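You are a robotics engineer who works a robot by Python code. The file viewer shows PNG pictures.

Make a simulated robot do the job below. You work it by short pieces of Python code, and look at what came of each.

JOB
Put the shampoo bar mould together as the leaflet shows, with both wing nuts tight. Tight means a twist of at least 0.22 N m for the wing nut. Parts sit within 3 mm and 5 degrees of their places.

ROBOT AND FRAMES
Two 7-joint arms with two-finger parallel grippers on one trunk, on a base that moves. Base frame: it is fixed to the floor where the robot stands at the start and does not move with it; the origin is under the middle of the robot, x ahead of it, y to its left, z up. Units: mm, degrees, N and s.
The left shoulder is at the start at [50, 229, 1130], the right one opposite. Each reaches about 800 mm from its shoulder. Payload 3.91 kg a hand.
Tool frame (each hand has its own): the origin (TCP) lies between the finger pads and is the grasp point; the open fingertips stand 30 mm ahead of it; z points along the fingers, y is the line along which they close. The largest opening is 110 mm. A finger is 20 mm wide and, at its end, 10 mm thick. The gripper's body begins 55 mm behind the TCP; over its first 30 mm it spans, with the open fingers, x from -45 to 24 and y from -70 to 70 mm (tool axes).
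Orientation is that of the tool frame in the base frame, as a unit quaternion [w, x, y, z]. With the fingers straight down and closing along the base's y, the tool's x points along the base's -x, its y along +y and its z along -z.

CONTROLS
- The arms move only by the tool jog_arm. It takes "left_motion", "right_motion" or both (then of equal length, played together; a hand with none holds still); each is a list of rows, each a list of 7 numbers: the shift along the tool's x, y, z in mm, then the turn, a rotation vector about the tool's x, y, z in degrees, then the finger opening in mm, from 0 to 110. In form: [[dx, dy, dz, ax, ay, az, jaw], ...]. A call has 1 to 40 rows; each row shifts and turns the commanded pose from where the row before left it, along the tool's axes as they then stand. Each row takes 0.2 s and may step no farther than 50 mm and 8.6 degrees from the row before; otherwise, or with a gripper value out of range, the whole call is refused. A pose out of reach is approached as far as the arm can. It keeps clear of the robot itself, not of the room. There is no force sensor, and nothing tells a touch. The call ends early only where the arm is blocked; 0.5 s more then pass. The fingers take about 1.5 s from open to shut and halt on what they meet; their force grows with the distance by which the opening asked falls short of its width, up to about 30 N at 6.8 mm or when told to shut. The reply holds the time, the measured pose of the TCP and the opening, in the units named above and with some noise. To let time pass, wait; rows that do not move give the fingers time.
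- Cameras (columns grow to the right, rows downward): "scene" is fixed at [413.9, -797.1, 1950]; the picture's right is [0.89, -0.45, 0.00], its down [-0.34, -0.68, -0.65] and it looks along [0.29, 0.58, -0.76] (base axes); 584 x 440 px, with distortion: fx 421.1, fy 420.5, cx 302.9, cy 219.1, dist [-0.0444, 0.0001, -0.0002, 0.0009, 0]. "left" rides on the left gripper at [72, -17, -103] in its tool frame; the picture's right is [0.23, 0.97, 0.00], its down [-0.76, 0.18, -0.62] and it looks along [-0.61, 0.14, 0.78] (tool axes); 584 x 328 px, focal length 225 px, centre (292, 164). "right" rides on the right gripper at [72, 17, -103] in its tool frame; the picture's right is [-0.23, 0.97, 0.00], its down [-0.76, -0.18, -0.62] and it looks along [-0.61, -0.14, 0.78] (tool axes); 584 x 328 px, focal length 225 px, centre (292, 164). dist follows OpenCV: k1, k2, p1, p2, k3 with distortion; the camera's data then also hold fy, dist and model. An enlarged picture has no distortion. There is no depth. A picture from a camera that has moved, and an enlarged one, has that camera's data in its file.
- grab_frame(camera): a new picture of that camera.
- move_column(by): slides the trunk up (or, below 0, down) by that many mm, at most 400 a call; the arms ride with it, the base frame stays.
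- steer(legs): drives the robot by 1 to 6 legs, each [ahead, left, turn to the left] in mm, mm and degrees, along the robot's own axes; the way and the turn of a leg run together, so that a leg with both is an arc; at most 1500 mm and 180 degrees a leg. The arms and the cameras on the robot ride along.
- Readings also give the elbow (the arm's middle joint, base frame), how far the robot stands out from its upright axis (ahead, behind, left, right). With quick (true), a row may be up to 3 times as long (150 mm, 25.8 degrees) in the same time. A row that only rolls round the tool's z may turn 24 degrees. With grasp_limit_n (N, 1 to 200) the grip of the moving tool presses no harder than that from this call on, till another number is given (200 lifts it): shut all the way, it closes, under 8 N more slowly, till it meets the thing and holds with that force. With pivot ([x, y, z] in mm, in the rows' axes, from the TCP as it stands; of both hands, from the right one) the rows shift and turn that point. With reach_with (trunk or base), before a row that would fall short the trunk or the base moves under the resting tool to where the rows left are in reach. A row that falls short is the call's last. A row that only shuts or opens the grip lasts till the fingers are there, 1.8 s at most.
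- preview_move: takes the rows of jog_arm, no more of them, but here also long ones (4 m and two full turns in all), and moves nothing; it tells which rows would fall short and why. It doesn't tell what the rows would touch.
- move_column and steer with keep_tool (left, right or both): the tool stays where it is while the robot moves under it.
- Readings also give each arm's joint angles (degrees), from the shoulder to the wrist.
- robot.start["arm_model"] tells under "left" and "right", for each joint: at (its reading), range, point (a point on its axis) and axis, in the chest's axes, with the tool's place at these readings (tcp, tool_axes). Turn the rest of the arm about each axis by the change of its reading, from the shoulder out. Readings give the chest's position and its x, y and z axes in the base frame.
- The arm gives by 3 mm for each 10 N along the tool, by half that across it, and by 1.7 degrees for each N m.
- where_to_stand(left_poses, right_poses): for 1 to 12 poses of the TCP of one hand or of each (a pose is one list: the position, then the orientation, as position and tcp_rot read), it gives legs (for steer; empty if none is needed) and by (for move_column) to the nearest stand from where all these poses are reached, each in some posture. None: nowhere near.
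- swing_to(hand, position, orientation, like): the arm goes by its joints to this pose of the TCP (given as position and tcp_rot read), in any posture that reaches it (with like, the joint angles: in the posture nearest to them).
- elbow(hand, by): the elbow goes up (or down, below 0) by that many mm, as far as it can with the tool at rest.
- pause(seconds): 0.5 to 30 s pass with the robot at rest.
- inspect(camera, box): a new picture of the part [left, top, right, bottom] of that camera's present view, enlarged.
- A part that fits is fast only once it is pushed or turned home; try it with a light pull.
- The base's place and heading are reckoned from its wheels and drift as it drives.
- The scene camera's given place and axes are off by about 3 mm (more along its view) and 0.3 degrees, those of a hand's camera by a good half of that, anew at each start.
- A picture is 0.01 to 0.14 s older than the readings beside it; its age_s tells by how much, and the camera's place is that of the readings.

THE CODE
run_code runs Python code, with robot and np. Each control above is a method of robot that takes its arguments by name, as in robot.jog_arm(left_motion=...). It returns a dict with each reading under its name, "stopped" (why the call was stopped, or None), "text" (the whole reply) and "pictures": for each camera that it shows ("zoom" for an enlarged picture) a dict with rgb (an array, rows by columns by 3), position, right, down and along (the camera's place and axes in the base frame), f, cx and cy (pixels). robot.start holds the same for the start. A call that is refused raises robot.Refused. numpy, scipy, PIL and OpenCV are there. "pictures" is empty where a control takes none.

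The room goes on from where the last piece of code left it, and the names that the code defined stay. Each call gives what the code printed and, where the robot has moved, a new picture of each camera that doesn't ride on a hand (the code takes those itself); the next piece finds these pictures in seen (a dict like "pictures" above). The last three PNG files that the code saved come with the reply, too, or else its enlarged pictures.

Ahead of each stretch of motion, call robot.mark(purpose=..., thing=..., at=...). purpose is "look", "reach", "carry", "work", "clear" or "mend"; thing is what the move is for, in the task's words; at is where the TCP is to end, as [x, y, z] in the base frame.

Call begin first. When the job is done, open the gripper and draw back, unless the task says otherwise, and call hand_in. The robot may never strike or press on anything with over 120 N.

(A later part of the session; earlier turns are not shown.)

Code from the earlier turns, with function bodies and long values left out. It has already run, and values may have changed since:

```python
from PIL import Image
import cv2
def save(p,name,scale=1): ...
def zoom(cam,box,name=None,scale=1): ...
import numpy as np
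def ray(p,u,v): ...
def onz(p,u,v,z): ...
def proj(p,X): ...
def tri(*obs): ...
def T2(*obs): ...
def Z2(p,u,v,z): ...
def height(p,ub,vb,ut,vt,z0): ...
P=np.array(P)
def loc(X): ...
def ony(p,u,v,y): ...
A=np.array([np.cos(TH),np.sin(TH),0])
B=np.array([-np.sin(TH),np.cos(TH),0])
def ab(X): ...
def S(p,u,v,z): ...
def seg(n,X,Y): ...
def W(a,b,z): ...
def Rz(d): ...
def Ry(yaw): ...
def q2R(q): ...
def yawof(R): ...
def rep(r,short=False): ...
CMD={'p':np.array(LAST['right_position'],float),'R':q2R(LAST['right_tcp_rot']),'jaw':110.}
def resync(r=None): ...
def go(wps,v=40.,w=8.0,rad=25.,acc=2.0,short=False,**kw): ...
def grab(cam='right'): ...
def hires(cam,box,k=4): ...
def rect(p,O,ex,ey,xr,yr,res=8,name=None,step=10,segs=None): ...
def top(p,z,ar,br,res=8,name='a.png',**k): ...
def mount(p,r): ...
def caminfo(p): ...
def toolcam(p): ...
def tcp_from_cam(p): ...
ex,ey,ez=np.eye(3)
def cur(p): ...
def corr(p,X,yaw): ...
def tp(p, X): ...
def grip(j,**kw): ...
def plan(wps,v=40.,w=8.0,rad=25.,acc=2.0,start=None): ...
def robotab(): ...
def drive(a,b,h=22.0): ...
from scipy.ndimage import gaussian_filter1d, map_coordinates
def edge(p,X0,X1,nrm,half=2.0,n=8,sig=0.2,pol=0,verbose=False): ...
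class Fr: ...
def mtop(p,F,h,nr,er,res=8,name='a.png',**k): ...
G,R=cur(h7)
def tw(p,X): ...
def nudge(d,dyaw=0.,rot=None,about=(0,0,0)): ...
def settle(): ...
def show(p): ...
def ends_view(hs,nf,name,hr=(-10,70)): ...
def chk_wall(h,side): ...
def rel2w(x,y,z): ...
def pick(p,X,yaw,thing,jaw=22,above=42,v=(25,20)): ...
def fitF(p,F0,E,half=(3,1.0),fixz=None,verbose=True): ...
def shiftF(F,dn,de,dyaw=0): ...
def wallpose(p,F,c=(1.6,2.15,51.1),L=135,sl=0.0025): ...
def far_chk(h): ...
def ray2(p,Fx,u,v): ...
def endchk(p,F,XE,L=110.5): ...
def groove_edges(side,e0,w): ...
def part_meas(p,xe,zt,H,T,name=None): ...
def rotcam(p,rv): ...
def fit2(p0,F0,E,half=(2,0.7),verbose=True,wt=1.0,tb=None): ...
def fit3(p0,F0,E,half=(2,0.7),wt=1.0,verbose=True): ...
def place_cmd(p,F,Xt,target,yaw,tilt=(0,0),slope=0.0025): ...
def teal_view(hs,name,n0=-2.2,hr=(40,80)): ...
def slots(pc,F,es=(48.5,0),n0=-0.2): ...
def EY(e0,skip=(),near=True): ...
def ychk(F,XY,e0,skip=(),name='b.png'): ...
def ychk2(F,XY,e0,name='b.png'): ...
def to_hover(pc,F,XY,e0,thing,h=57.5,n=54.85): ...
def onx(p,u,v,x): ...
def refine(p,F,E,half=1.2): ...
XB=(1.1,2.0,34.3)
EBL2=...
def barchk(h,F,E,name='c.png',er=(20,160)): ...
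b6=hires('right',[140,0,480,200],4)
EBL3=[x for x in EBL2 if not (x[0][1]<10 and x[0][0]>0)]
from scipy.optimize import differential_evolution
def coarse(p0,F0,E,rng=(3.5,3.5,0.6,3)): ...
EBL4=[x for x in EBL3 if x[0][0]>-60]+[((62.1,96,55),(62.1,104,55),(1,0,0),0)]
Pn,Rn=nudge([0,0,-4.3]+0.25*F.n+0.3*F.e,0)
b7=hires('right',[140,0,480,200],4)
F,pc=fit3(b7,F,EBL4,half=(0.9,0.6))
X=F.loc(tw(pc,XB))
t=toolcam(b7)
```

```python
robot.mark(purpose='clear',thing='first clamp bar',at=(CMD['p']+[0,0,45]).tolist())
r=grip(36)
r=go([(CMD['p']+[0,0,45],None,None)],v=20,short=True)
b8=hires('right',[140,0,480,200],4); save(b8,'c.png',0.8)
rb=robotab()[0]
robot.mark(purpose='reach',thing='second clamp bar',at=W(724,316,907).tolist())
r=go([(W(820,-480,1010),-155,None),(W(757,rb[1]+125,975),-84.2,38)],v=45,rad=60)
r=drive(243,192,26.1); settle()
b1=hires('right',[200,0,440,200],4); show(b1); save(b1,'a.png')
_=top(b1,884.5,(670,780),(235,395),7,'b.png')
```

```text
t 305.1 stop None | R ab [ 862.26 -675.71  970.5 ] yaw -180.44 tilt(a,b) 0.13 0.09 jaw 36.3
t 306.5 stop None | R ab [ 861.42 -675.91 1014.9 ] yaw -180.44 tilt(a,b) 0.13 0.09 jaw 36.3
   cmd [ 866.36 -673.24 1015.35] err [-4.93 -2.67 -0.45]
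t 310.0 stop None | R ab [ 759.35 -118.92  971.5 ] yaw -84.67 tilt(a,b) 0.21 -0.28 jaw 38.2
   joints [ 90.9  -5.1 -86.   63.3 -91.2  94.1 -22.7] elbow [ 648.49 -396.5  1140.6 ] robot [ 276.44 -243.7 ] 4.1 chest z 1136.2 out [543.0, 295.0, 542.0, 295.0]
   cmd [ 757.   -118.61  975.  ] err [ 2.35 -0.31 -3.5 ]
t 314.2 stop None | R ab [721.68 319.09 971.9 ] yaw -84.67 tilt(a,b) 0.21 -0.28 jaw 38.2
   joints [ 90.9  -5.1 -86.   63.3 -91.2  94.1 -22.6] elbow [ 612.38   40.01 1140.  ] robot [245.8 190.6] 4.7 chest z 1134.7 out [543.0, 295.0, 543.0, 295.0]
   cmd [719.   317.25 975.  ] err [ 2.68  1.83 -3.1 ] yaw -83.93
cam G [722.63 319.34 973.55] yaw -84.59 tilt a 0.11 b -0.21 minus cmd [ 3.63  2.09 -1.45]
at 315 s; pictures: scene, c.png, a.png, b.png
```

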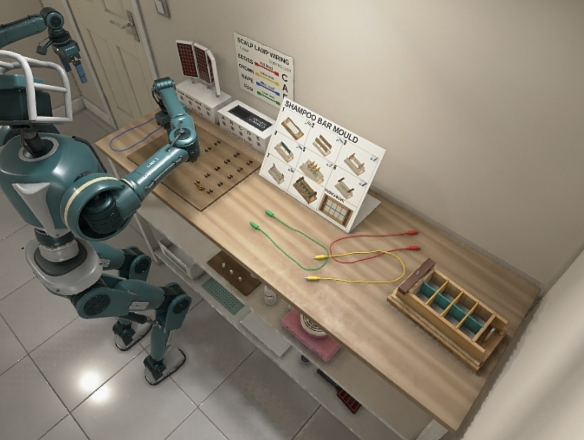

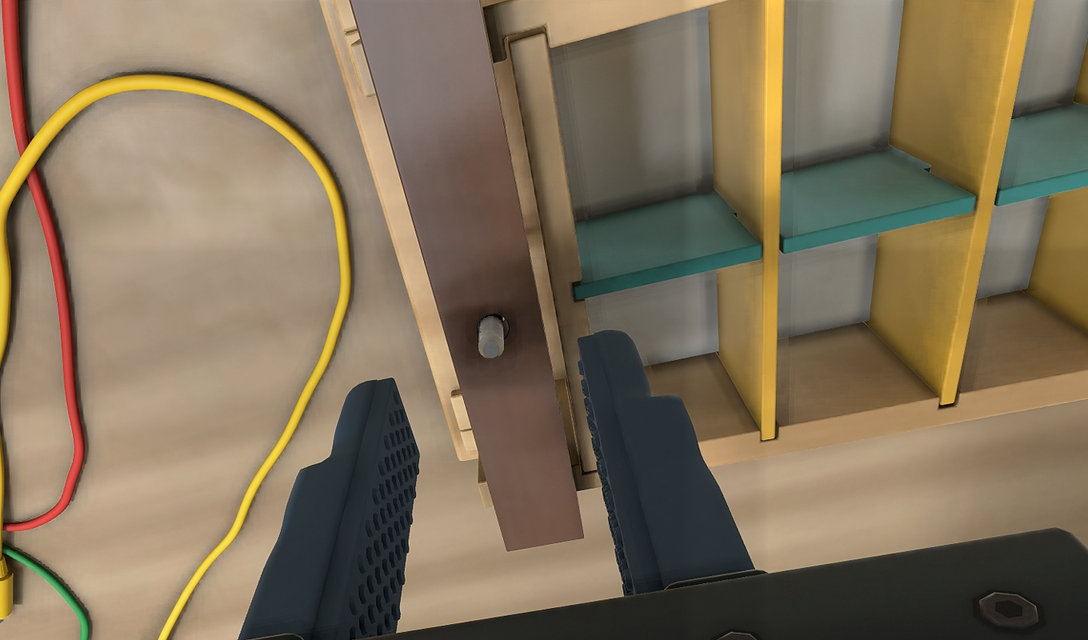

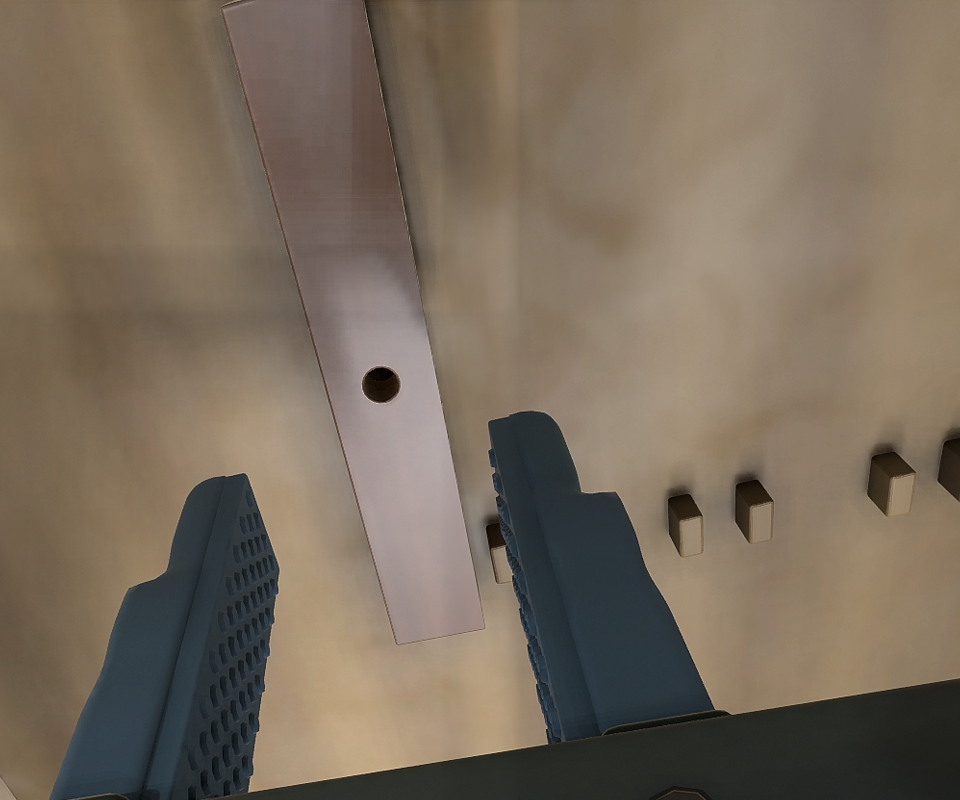

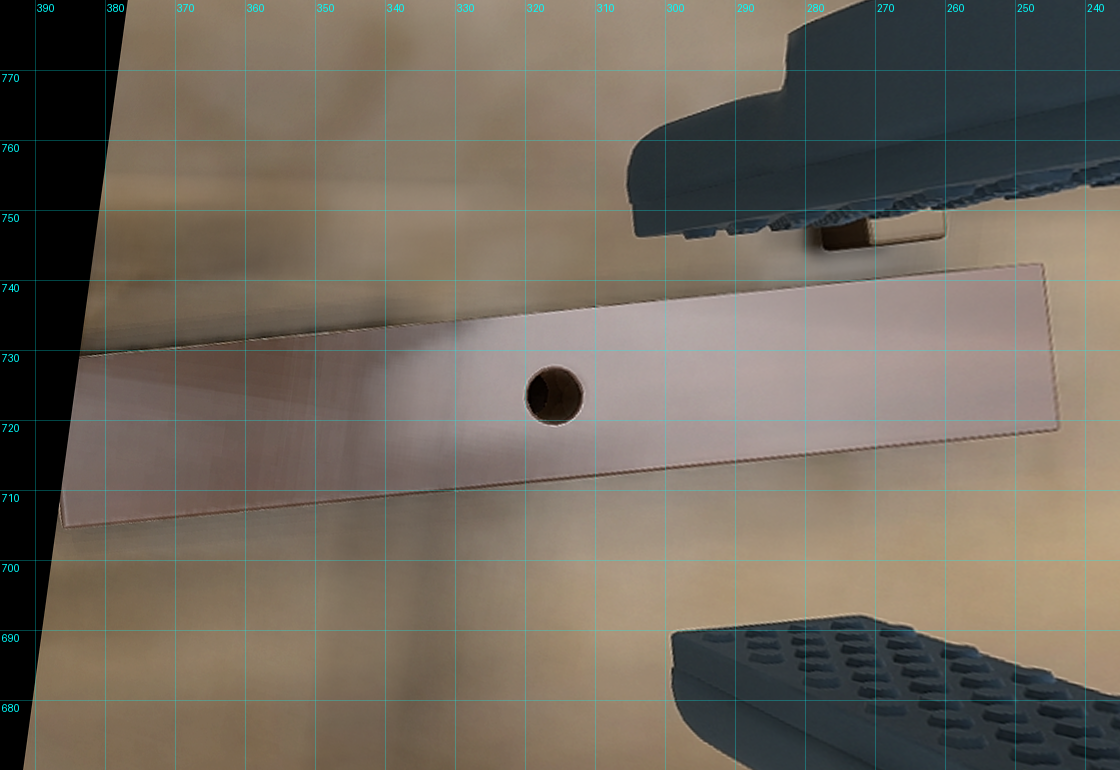

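```python
r=pick(b1,W(723.6,316.2,908.2),-84.35,'second clamp bar',33,above=30,v=(22,14))
b2=hires('right',[220,0,400,200],4); show(b2)
_=rect(toolcam(b2),np.array([0,0,22.8]),ey,ex,(-30,35),(-45,75),7,'b.png',step=5)
```

```text
t 316.3 stop None | R ab [722.48 313.59 907.  ] yaw -84.67 tilt(a,b) 0.14 -0.18 jaw 33.4
   cmd [719.97 314.11 909.65] err [ 2.51 -0.53 -2.65]
cam G [725.01 315.17 907.42] yaw -84.57 tilt a 0.23 b -0.13 minus cmd [ 5.04  1.05 -2.23]
at 316 s; pictures: scene, b.png
```

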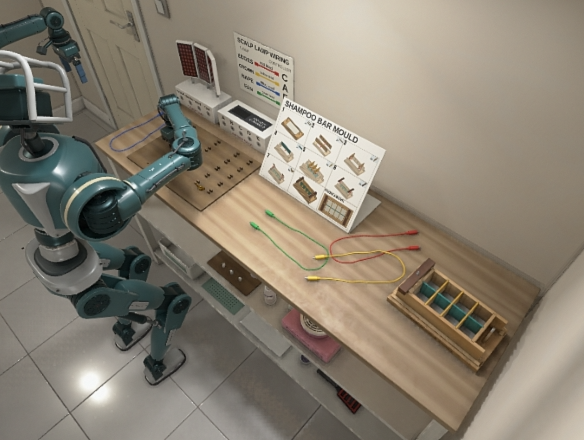

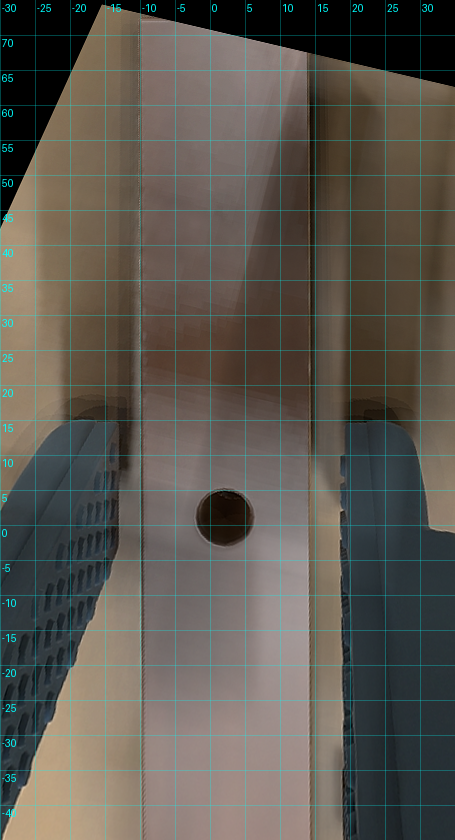

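```python
r=grip(0)
robot.mark(purpose='carry',thing='second clamp bar',at=W(871,-909,972).tolist())
r=go([(CMD['p']+[0,0,20],None,None),(CMD['p']+[0,0,116],None,None)],v=[10,30],short=True)
assert r['right_opening']>18
r=drive(296,-440,26.7)
assert r['right_opening']>18 and not r['stopped']
r=go([(W(840,-640,1025),-150,None),(W(871,-882,1020),-180.0,None)],v=42,rad=60); settle()
b3=hires('right',[140,0,480,200],4); show(b3); save(b3,'a.png',0.8)
_=mtop(b3,F,55,(-70,85),(-150,10),6.5,'c.png')
_=rect(toolcam(b3),np.array([0,0,22.8]),ey,ex,(-20,25),(-25,30),14,'b.png',step=5)
```

```text
t 317.1 stop None | R ab [722.52 313.68 907.  ] yaw -84.67 tilt(a,b) 0.14 -0.18 jaw 23.4
t 319.2 stop None | R ab [ 722.24  312.72 1022.2 ] yaw -84.67 tilt(a,b) 0.14 -0.18 jaw 23.4
   cmd [ 719.97  314.11 1025.65] err [ 2.27 -1.4  -3.45]
t 324.9 stop None | R ab [ 771.3  -302.35 1022.9 ] yaw -84.01 tilt(a,b) 0.21 -0.27 jaw 23.4
   joints [ 95.8  -5.2 -83.3  62.  -88.1  98.3 -23.3] elbow [ 661.9  -576.86 1166.9 ] robot [ 293.81 -428.68] 4.9 chest z 1135.1 out [543.0, 295.0, 542.0, 295.0]
   cmd [ 769.51 -301.7  1025.65] err [ 1.79 -0.65 -2.75] yaw -83.17
t 328.8 stop None | R ab [ 864.51 -884.24 1018.  ] yaw -180.79 tilt(a,b) 0.40 -0.32 jaw 23.4
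   joints [ 93.9  57.3 -81.3  57.  -95.  100.8   5.1] elbow [ 565.5 -883.8 1152.6] robot [ 293.79 -428.45] 4.9 chest z 1134.4 out [627.0, 295.0, 542.0, 561.0]
   cmd [ 871. -882. 1020.] err [-6.49 -2.24 -2.  ]
cam G [ 866.93 -884.33 1018.27] yaw -180.76 tilt a 0.40 b -0.15 minus cmd [-4.07 -2.33 -1.73]
at 329 s; pictures: scene, a.png, c.png, b.png
```

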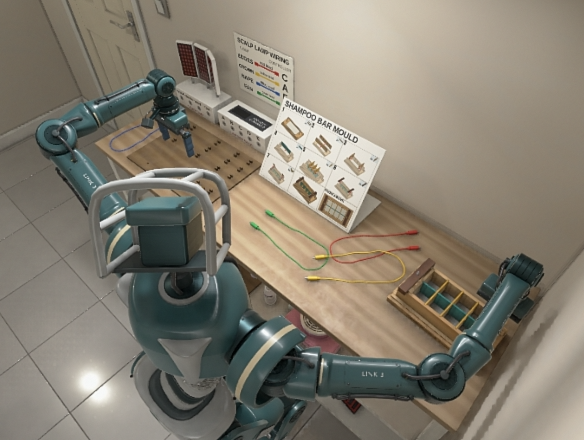

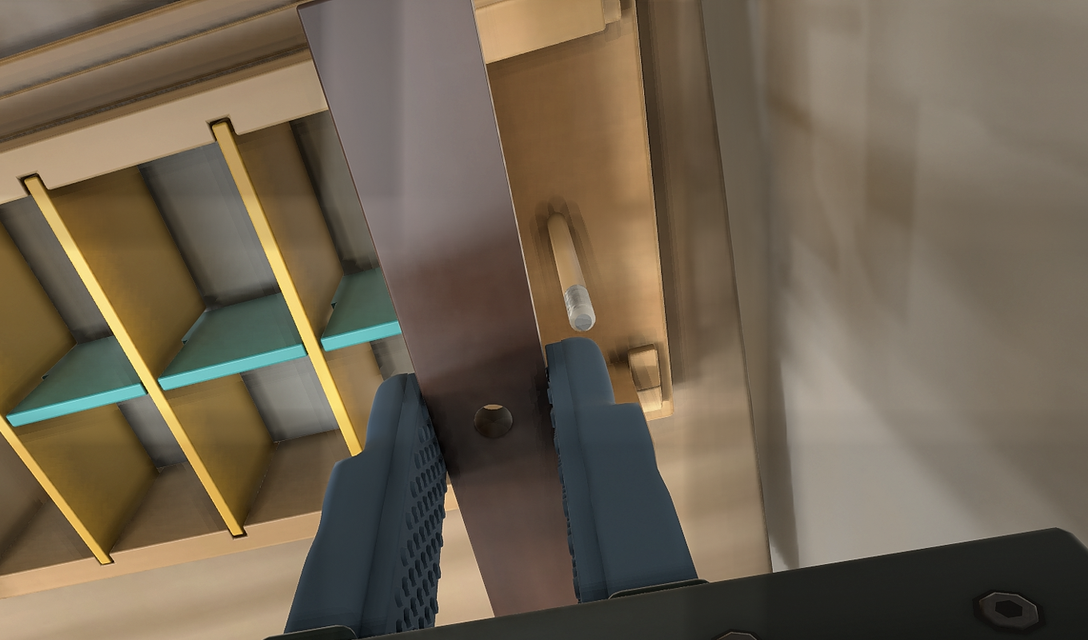

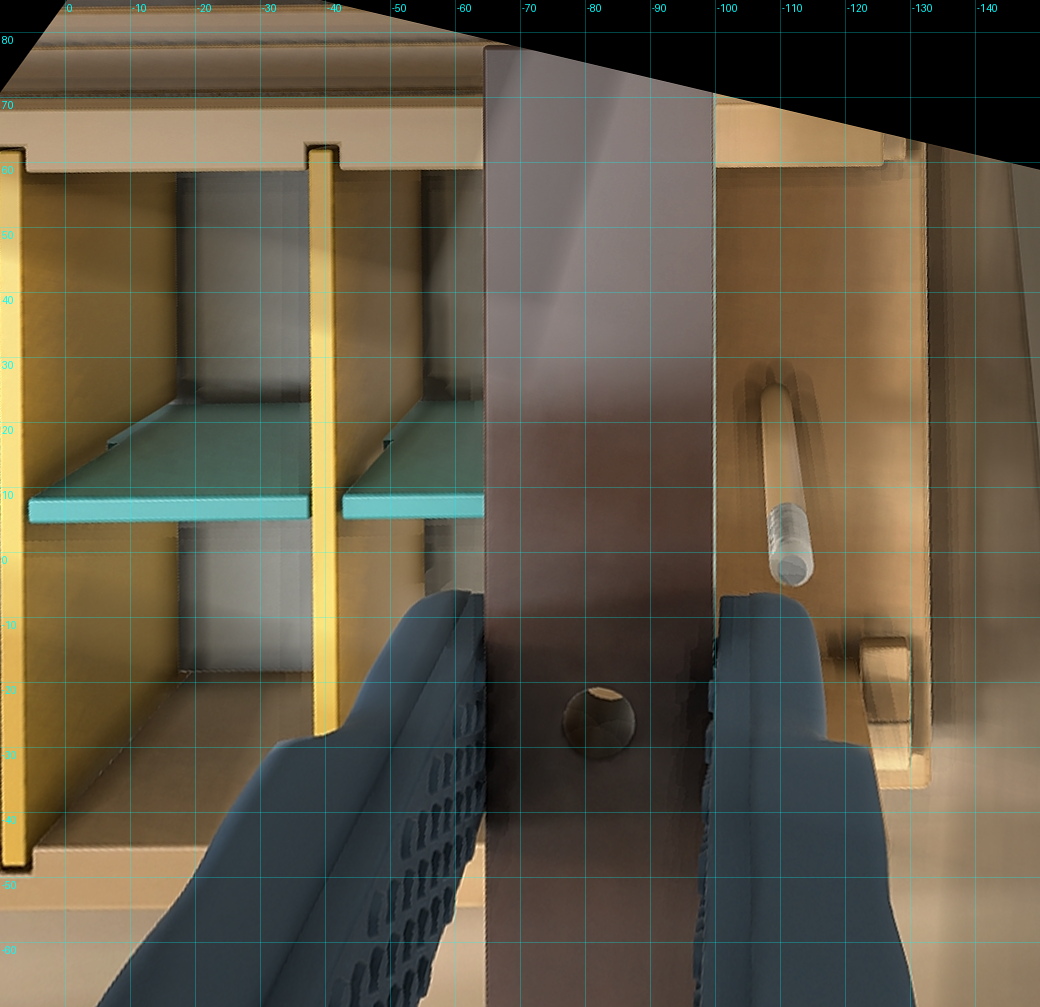

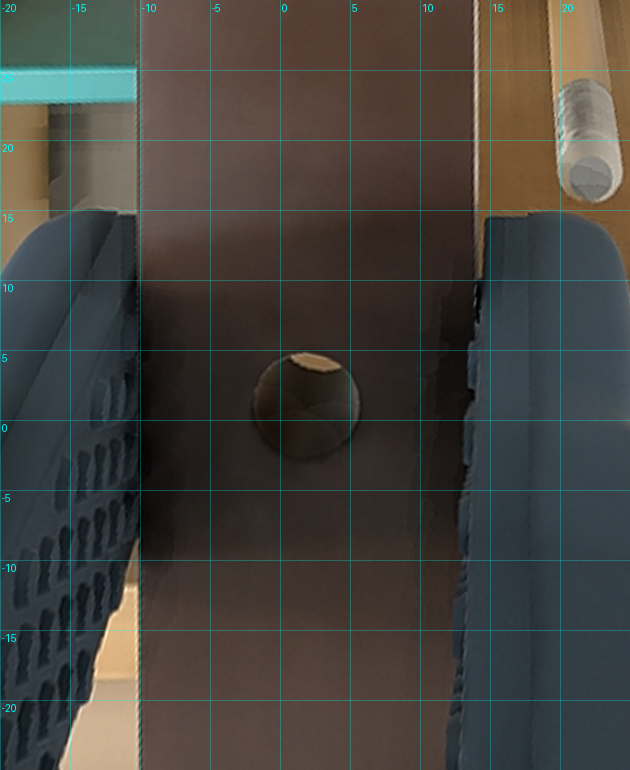

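```python
Fprev=F
F0=shiftF(F,7.0,8.8,0.3)
EBR=[((52.3,-44,55),(52.3,-5,55),(1,0,0),0),((52.3,-70,55),(52.3,-53,55),(1,0,0),0),((52.3,-132,55),(52.3,-112,55),(1,0,0),0)]+groove_edges(1,0,5)+groove_edges(1,-48.5,5)+[((-52.3,-25,55),(-52.3,-5,55),(1,0,0),0),((-62.3,-25,55),(-62.3,0,55),(1,0,0),0),((-2.1,-22,54.7),(-2.1,-6,54.7),(1,0,0),0)]
def drawE(p,F,E,name='e.png',extra=()):
    im=p['rgb'].copy()
    for X0,X1,_,_ in E:
        uv=proj(p,np.array([F(*X0),F(*X1)]))
        cv2.line(im,tuple(np.round(uv[0]-0.5).astype(int)),tuple(np.round(uv[1]-0.5).astype(int)),(255,0,0),1)
    for X in extra:
        uv=proj(p,np.array([X]))[0]; cv2.circle(im,tuple(np.round(uv-0.5).astype(int)),4,(0,255,0),1)
    Image.fromarray(im).save(name)
print(b3['rgb'].shape)
drawE(b3,F0,EBR,extra=[F0(0,-119,78.4)])
mtop(b3,F0,55,(-80,80),(-150,20),6,'a.png')
```

```text
(800, 1360, 3)
at 329 s; pictures: e.png, a.png
```

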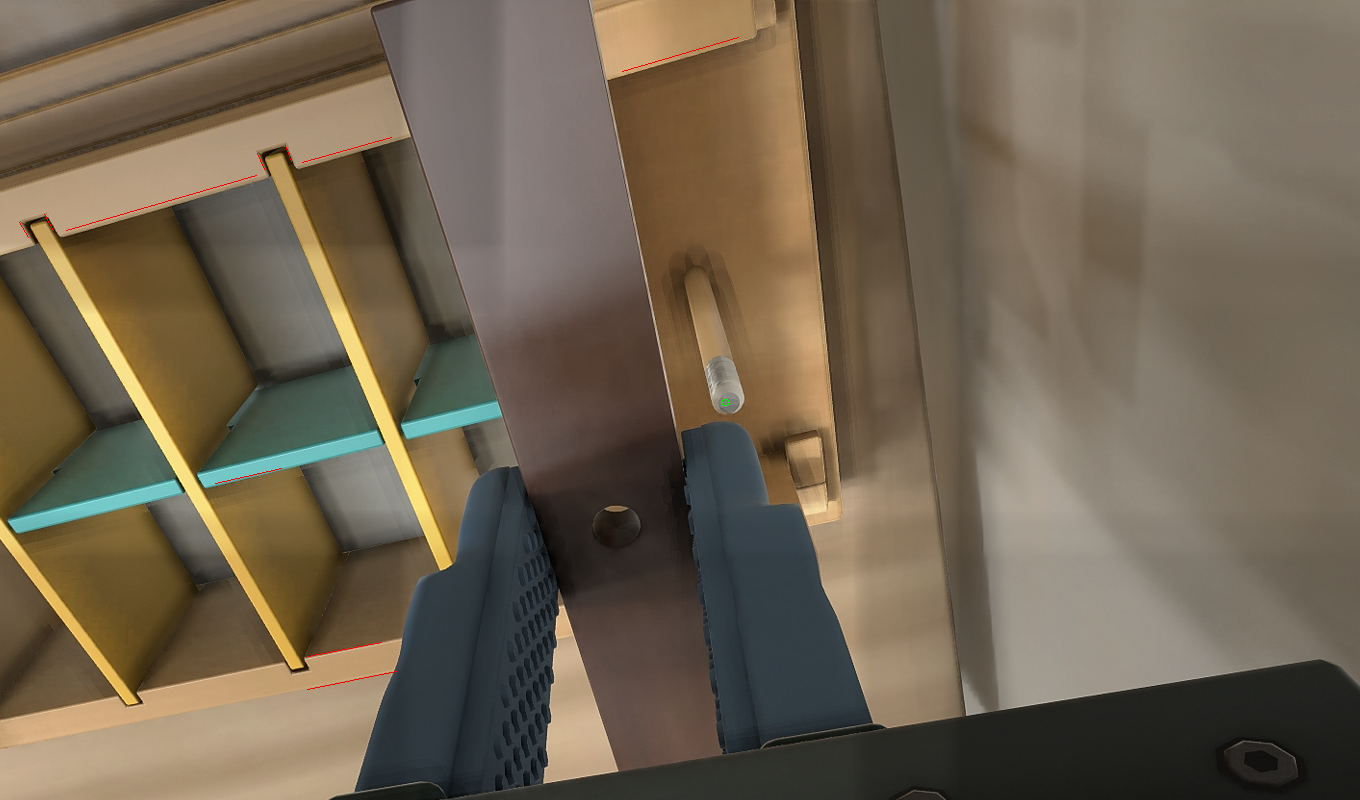

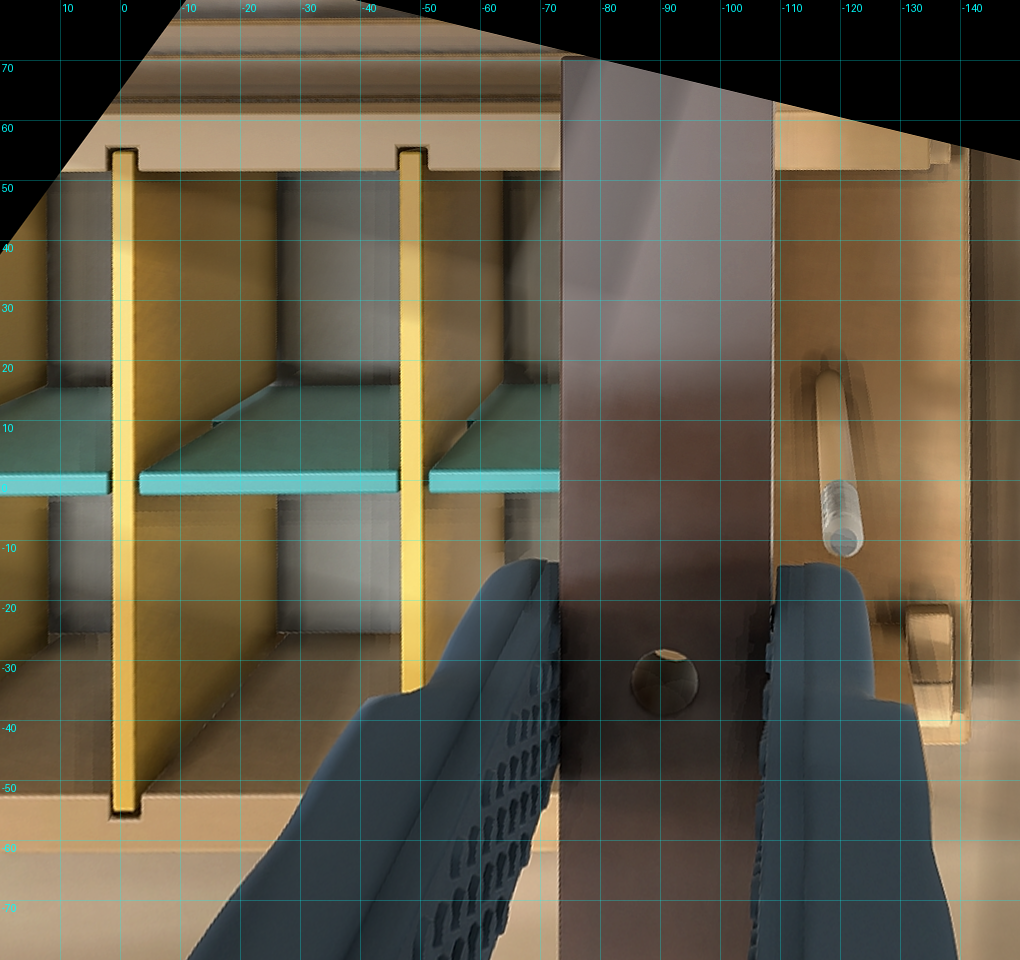

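```python
F,pc=fit3(b3,F0,EBR)
print(F.__dict__)
drawE(pc,F,EBR,extra=[F(0,-119,78.4),tw(pc,(1.0,1.85,22.8))])
uvs=np.array([728.5,402.5])
X=onz(pc,uvs,F.z+78.4); print('stud',F.loc(X))
print('hole',F.loc(tw(pc,XB)))
mtop(pc,F,78.4,(-15,15),(-134,-104),24,'a.png')
P,R=place_cmd(pc,F,XB,(0,-119,82),-180,tilt=(0,-0.2))
print(ab(P),yawof(R))
```

```text
Fr(867.28,-786.97,-0.264,882.27) tilt [-0.2  -0.41] res rms 0.10 worst [(6, 0.44), (6, 0.37), (7, -0.19)]
{'a': np.float64(867.2805229513876), 'b': np.float64(-786.9701512296507), 'yaw': np.float64(-0.2637993762677771), 'z': np.float64(882.2742053365395)}
Traceback (most recent call last):
  File "code114", line 6, in <module>
    X=onz(pc,uvs,F.z+78.4); print('stud',F.loc(X))
TypeError: onz() missing 1 required positional argument: 'z'
at 329 s; pictures: e.png
```

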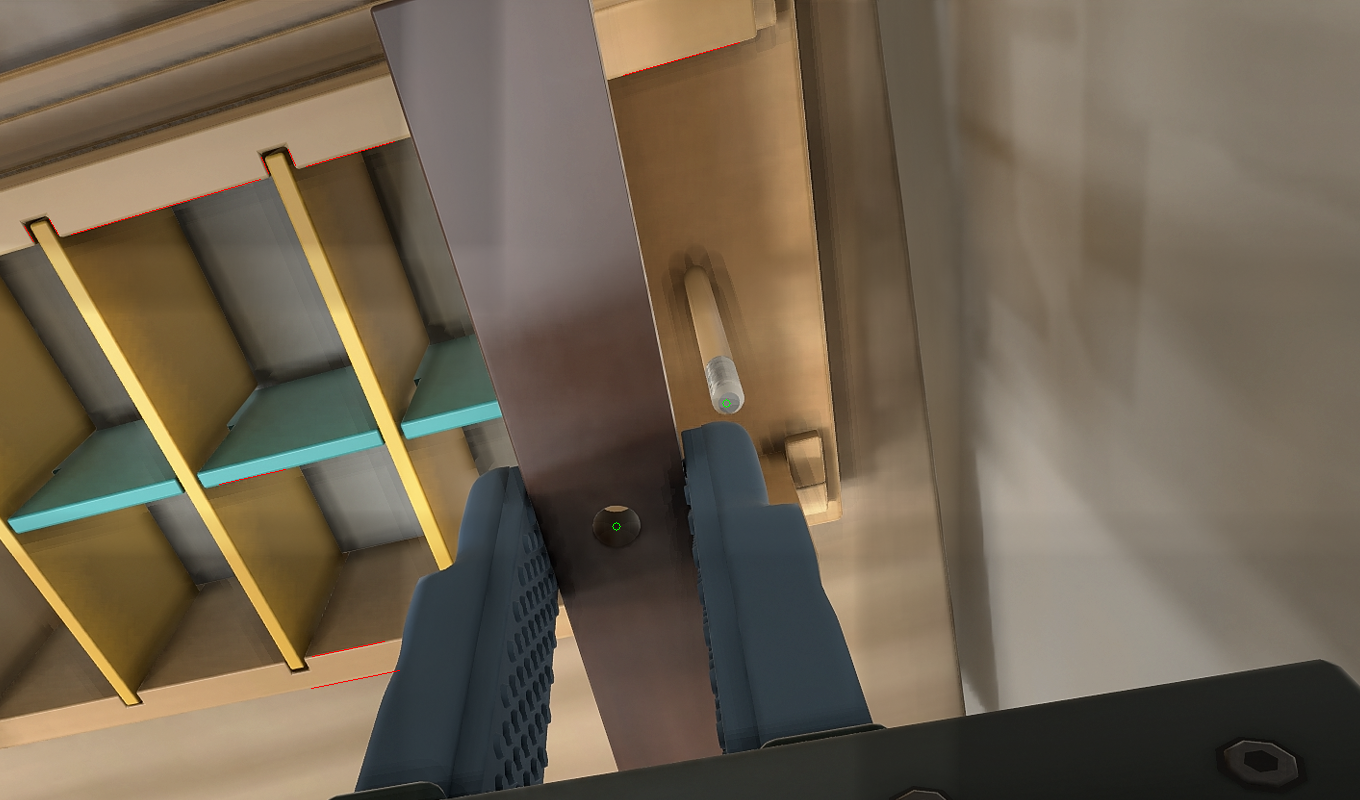

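```python
X=onz(pc,728.8,403,F.z+78.4); print('stud',F.loc(X))
print('hole',F.loc(tw(pc,XB)))
mtop(pc,F,78.4,(-15,15),(-134,-104),24,'a.png')
P,R=place_cmd(pc,F,XB,(0,-119,82),-180,tilt=(0,-0.2))
print(ab(P),yawof(R))
```

```text
stud [   0.1  -119.39   78.4 ]
hole [ -0.24 -97.61 102.16]
shift [  0.24 -21.39 -20.16] dyaw 0.64 rot(a,b) [-0.05  0.4 ]
[ 871.36 -903.37  999.84] -179.35716940995485
at 329 s; pictures: a.png
```

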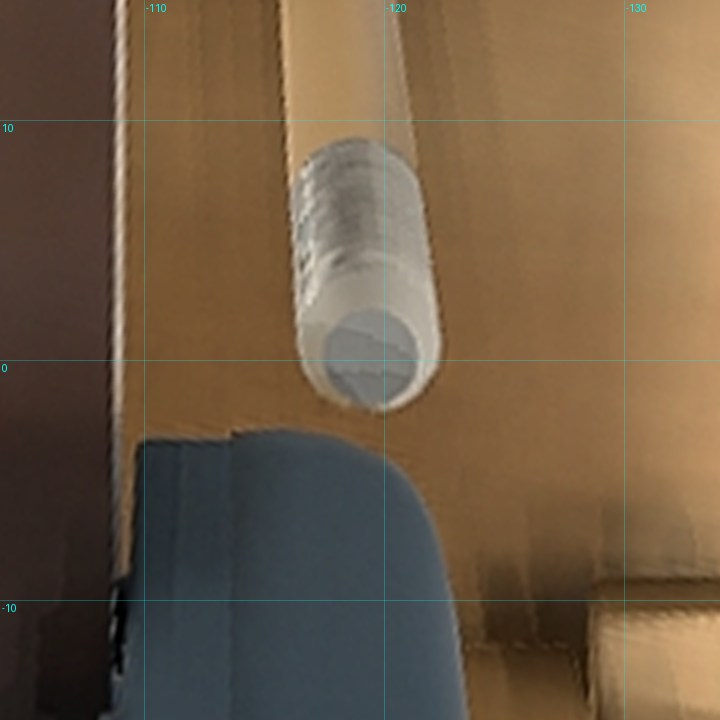

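```python
P,R=place_cmd(pc,F,XB,(0.1,-119.3,82),-180,tilt=(0,-0.2))
robot.mark(purpose='carry',thing='second clamp bar',at=(P+[0,0,-27]).tolist())
r=go([(P,R,0)],v=9,short=True)
settle()
b4=hires('right',[110,0,450,200],4)
EBR2=[((52.3,-44,55),(52.3,-20,55),(1,0,0),0),((52.3,-92,55),(52.3,-53,55),(1,0,0),0)]+groove_edges(1,-48.5,5)
drawE(b4,F,EBR2,extra=[F(0,-119.4,78.4),tw(b4,(1.0,1.85,22.8))])
show(b4)
```

```text
shift [  0.34 -21.69 -20.16] dyaw 0.64 rot(a,b) [-0.05  0.4 ]
t 331.0 stop None | R ab [ 865.33 -905.17  997.4 ] yaw -180.32 tilt(a,b) -0.27 -0.18 jaw 23.4
   cmd [ 871.46 -903.68  999.84] err [-6.13 -1.49 -2.44]
cam G [ 866.15 -906.49  999.06] yaw -180.33 tilt a -0.38 b -0.07 minus cmd [-5.31 -2.81 -0.78]
at 331 s; pictures: scene, e.png
```

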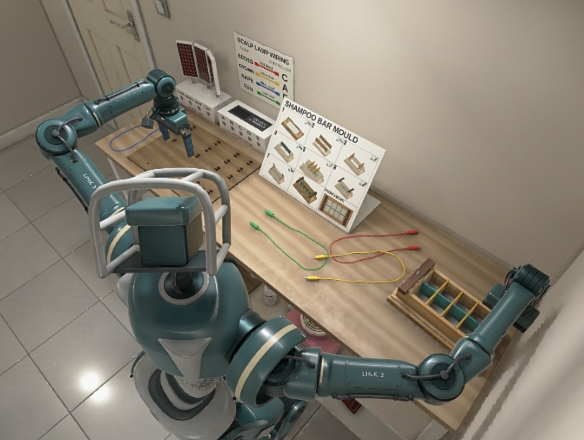

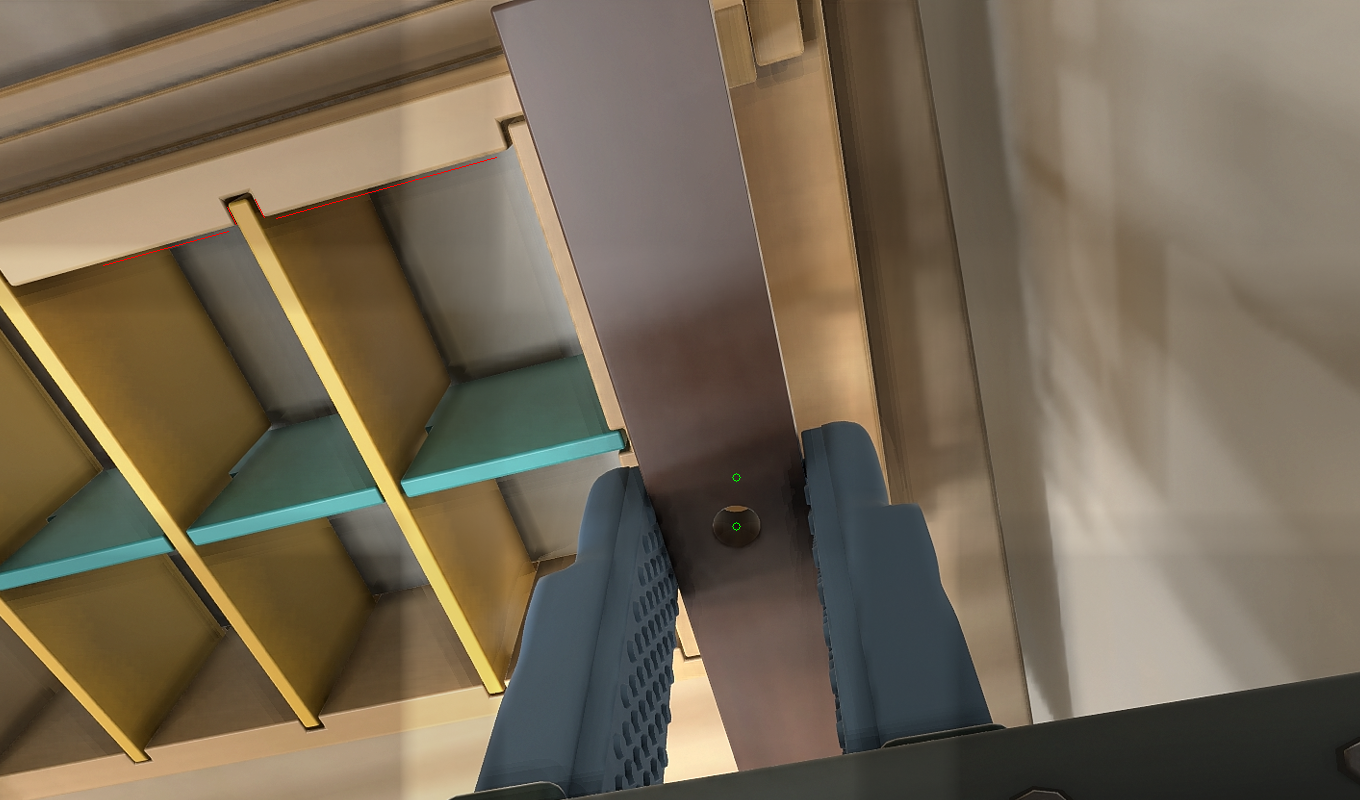

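```python
EBR2=[((52.3,-44,55),(52.3,-8,55),(1,0,0),0),((52.3,-90,55),(52.3,-53,55),(1,0,0),0)]+groove_edges(1,-48.5,5)+[groove_edges(1,-99,9)[1]]+[((-52.3,-42,55),(-52.3,-6,55),(1,0,0),0),((-62.3,-38,55),(-62.3,0,55),(1,0,0),0),((-2.1,-44,54.7),(-2.1,-6,54.7),(1,0,0),0)]
F0=coarse(b4,F,EBR2,rng=(2,2,0.4,1.5)); print(F0)
F,pc=fit3(b4,F0,EBR2)
drawE(pc,F,EBR2)
print('hole',F.loc(tw(pc,XB)))
P,R=place_cmd(pc,F,XB,(0.1,-119.3,82),-180,tilt=(0,-0.2))
mtop(pc,F,55,(-80,80),(-150,20),6,'a.png')
```

```text
Fr(867.08,-787.07,-0.242,882.37)
Fr(866.87,-787.55,-0.184,882.13) tilt [-0.2  -0.34] res rms 0.15 worst [(6, 0.52), (3, 0.42), (5, -0.24)]
hole [  -0.97 -119.16   83.01]
shift [ 1.07 -0.14 -1.01] dyaw 0.29 rot(a,b) [-0.13 -0.38]
at 331 s; pictures: e.png, a.png
```

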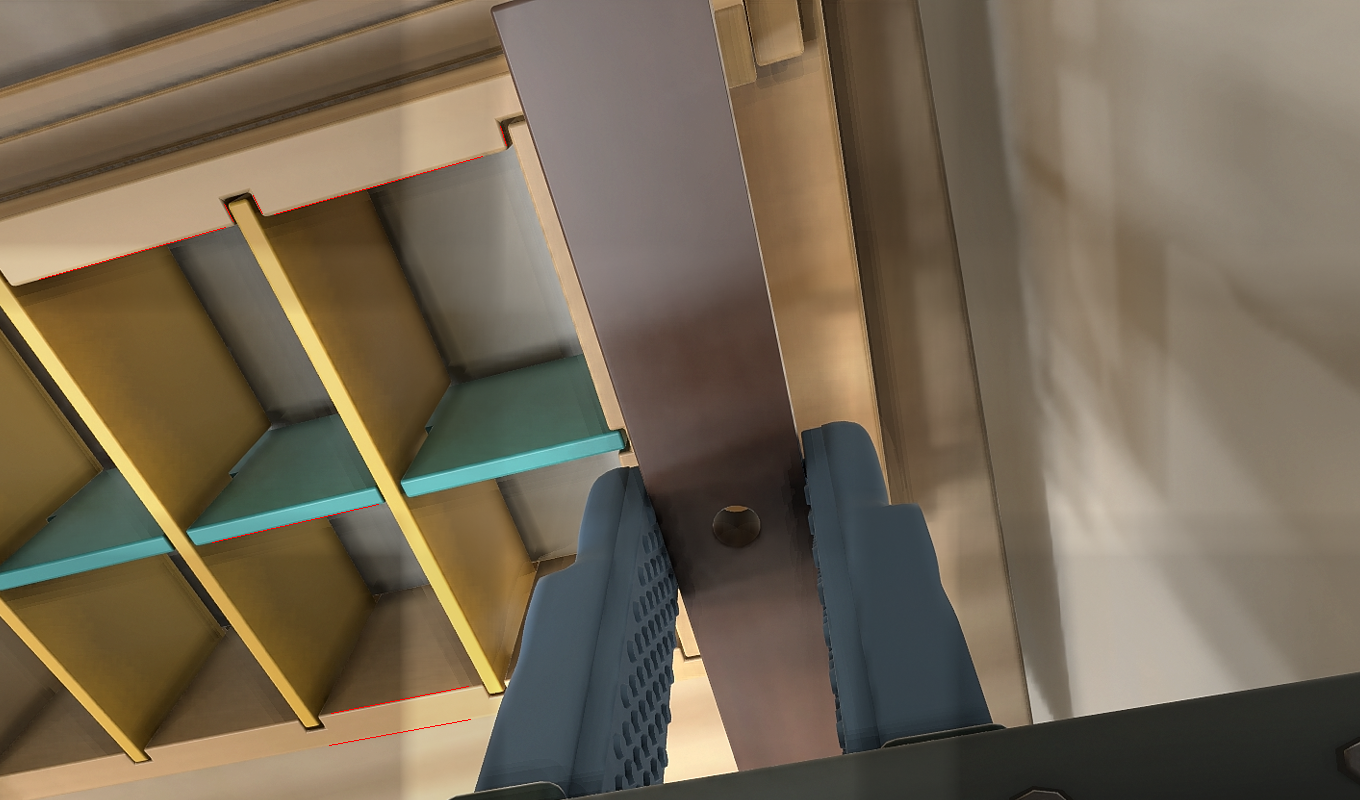

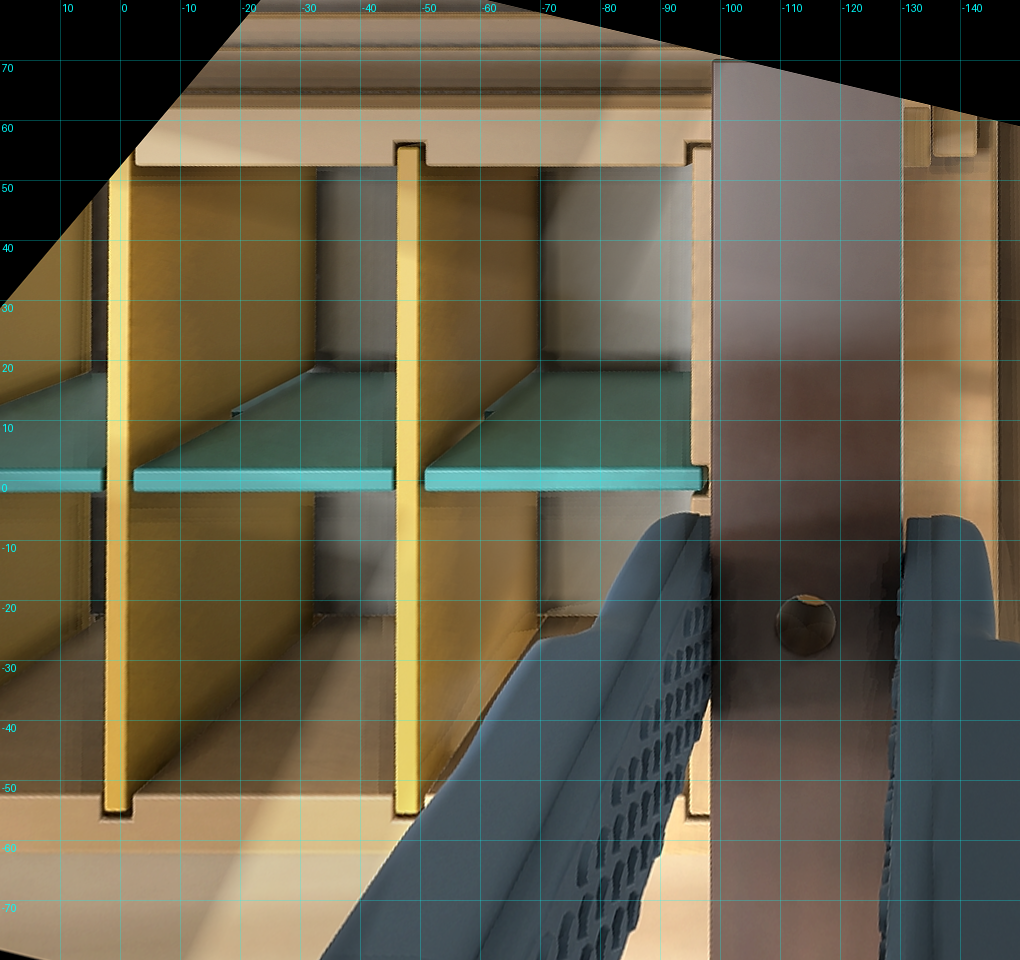

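```python
d=1.0*F.n-0.1*F.e
P,R=nudge(d+np.array([0,0,-2.5]),0.25)
r=go([(P,R,0),(P+[0,0,-8.5],None,0)],v=[1.5,3],rad=1,short=True)
settle()
b5=hires('right',[110,0,450,200],4)
EBR3=[((52.3,-44,55),(52.3,-16,55),(1,0,0),0),((52.3,-90,55),(52.3,-53,55),(1,0,0),0)]+groove_edges(1,-48.5,5)+[groove_edges(1,-99,9)[1]]+[((-52.3,-42,55),(-52.3,-8,55),(1,0,0),0),((-62.3,-38,55),(-62.3,-4,55),(1,0,0),0),((-2.0,-44,54.7),(-2.0,-10,54.7),(1,0,0),0)]
F0=coarse(b5,F,EBR3,rng=(2,2,0.4,1.5)); print(F0)
F,pc=fit3(b5,F0,EBR3)
drawE(pc,F,EBR3,extra=[tw(pc,(1.0,1.85,22.8))])
print('hole',F.loc(tw(pc,XB))); show(b5)
```

```text
t 333.0 stop None | R ab [ 865.57 -905.37  987.2 ] yaw -179.85 tilt(a,b) -0.49 -0.14 jaw 23.4
   cmd [ 872.46 -903.78  988.84] err [-6.89 -1.6  -1.64]
Fr(866.51,-787.37,-0.285,882.38)
Fr(866.07,-787.66,-0.229,882.05) tilt [-0.17 -0.41] res rms 0.18 worst [(5, -0.41), (6, 0.36), (5, -0.31)]
hole [   0.37 -120.38   72.3 ]
cam G [ 866.77 -907.87  988.17] yaw -179.89 tilt a -0.40 b -0.13 minus cmd [-5.69 -4.1  -0.67]
at 334 s; pictures: scene, e.png
```

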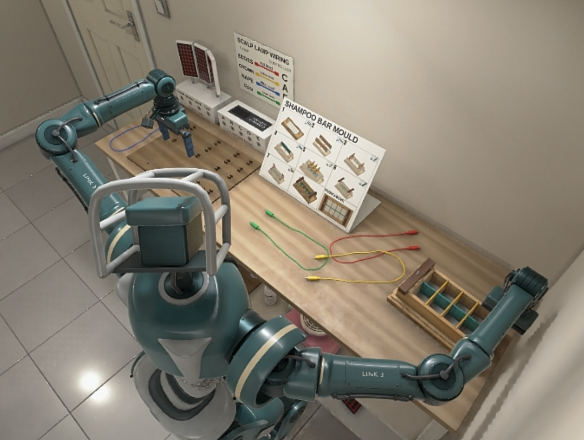

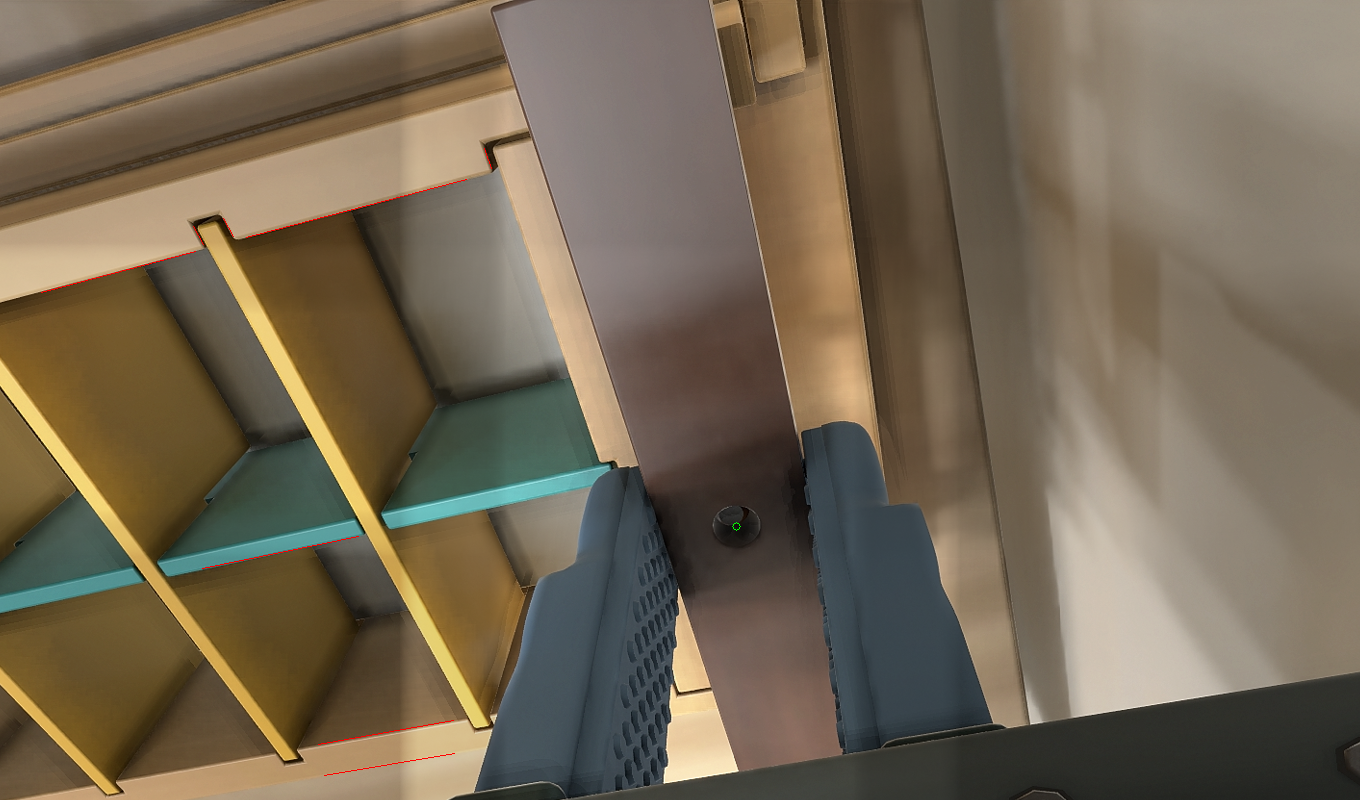

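```python
P,R=nudge(0.6*F.e-0.2*F.n+np.array([0,0,-3]))
r=go([(P,R,0),(P+[0,0,-11.3],None,0)],v=3.5,rad=1,short=True)
settle()
b6=hires('right',[110,0,450,200],4)
EBR4=[((52.3,-44,55),(52.3,-26,55),(1,0,0),0),((52.3,-90,55),(52.3,-53,55),(1,0,0),0)]+groove_edges(1,-48.5,5)+[groove_edges(1,-99,9)[1]]+[((-52.3,-42,55),(-52.3,-12,55),(1,0,0),0),((-2.0,-44,54.7),(-2.0,-20,54.7),(1,0,0),0),((-2.0,-84,54.7),(-2.0,-54,54.7),(1,0,0),0)]
F0=coarse(b6,F,EBR4,rng=(2,2,0.4,1.5)); print(F0)
F,pc=fit3(b6,F0,EBR4)
drawE(pc,F,EBR4,extra=[tw(pc,(1.0,1.85,22.8))])
print('hole',F.loc(tw(pc,XB))); show(b6)
```

```text
t 335.1 stop None | R ab [ 865.16 -904.24  972.8 ] yaw -179.85 tilt(a,b) -0.49 -0.14 jaw 23.4
   cmd [ 872.26 -903.18  974.54] err [-7.1  -1.06 -1.74]
Fr(866.97,-787.24,-0.201,882.57)
Fr(867.09,-787.63,-0.197,882.36) tilt [-0.21 -0.24] res rms 0.09 worst [(3, 0.44), (3, 0.38), (5, -0.12)]
hole [  -0.38 -119.31   57.04]
cam G [ 866.69 -906.71  973.46] yaw -179.93 tilt a -0.38 b -0.07 minus cmd [-5.58 -3.53 -1.09]
at 336 s; pictures: scene, e.png
```

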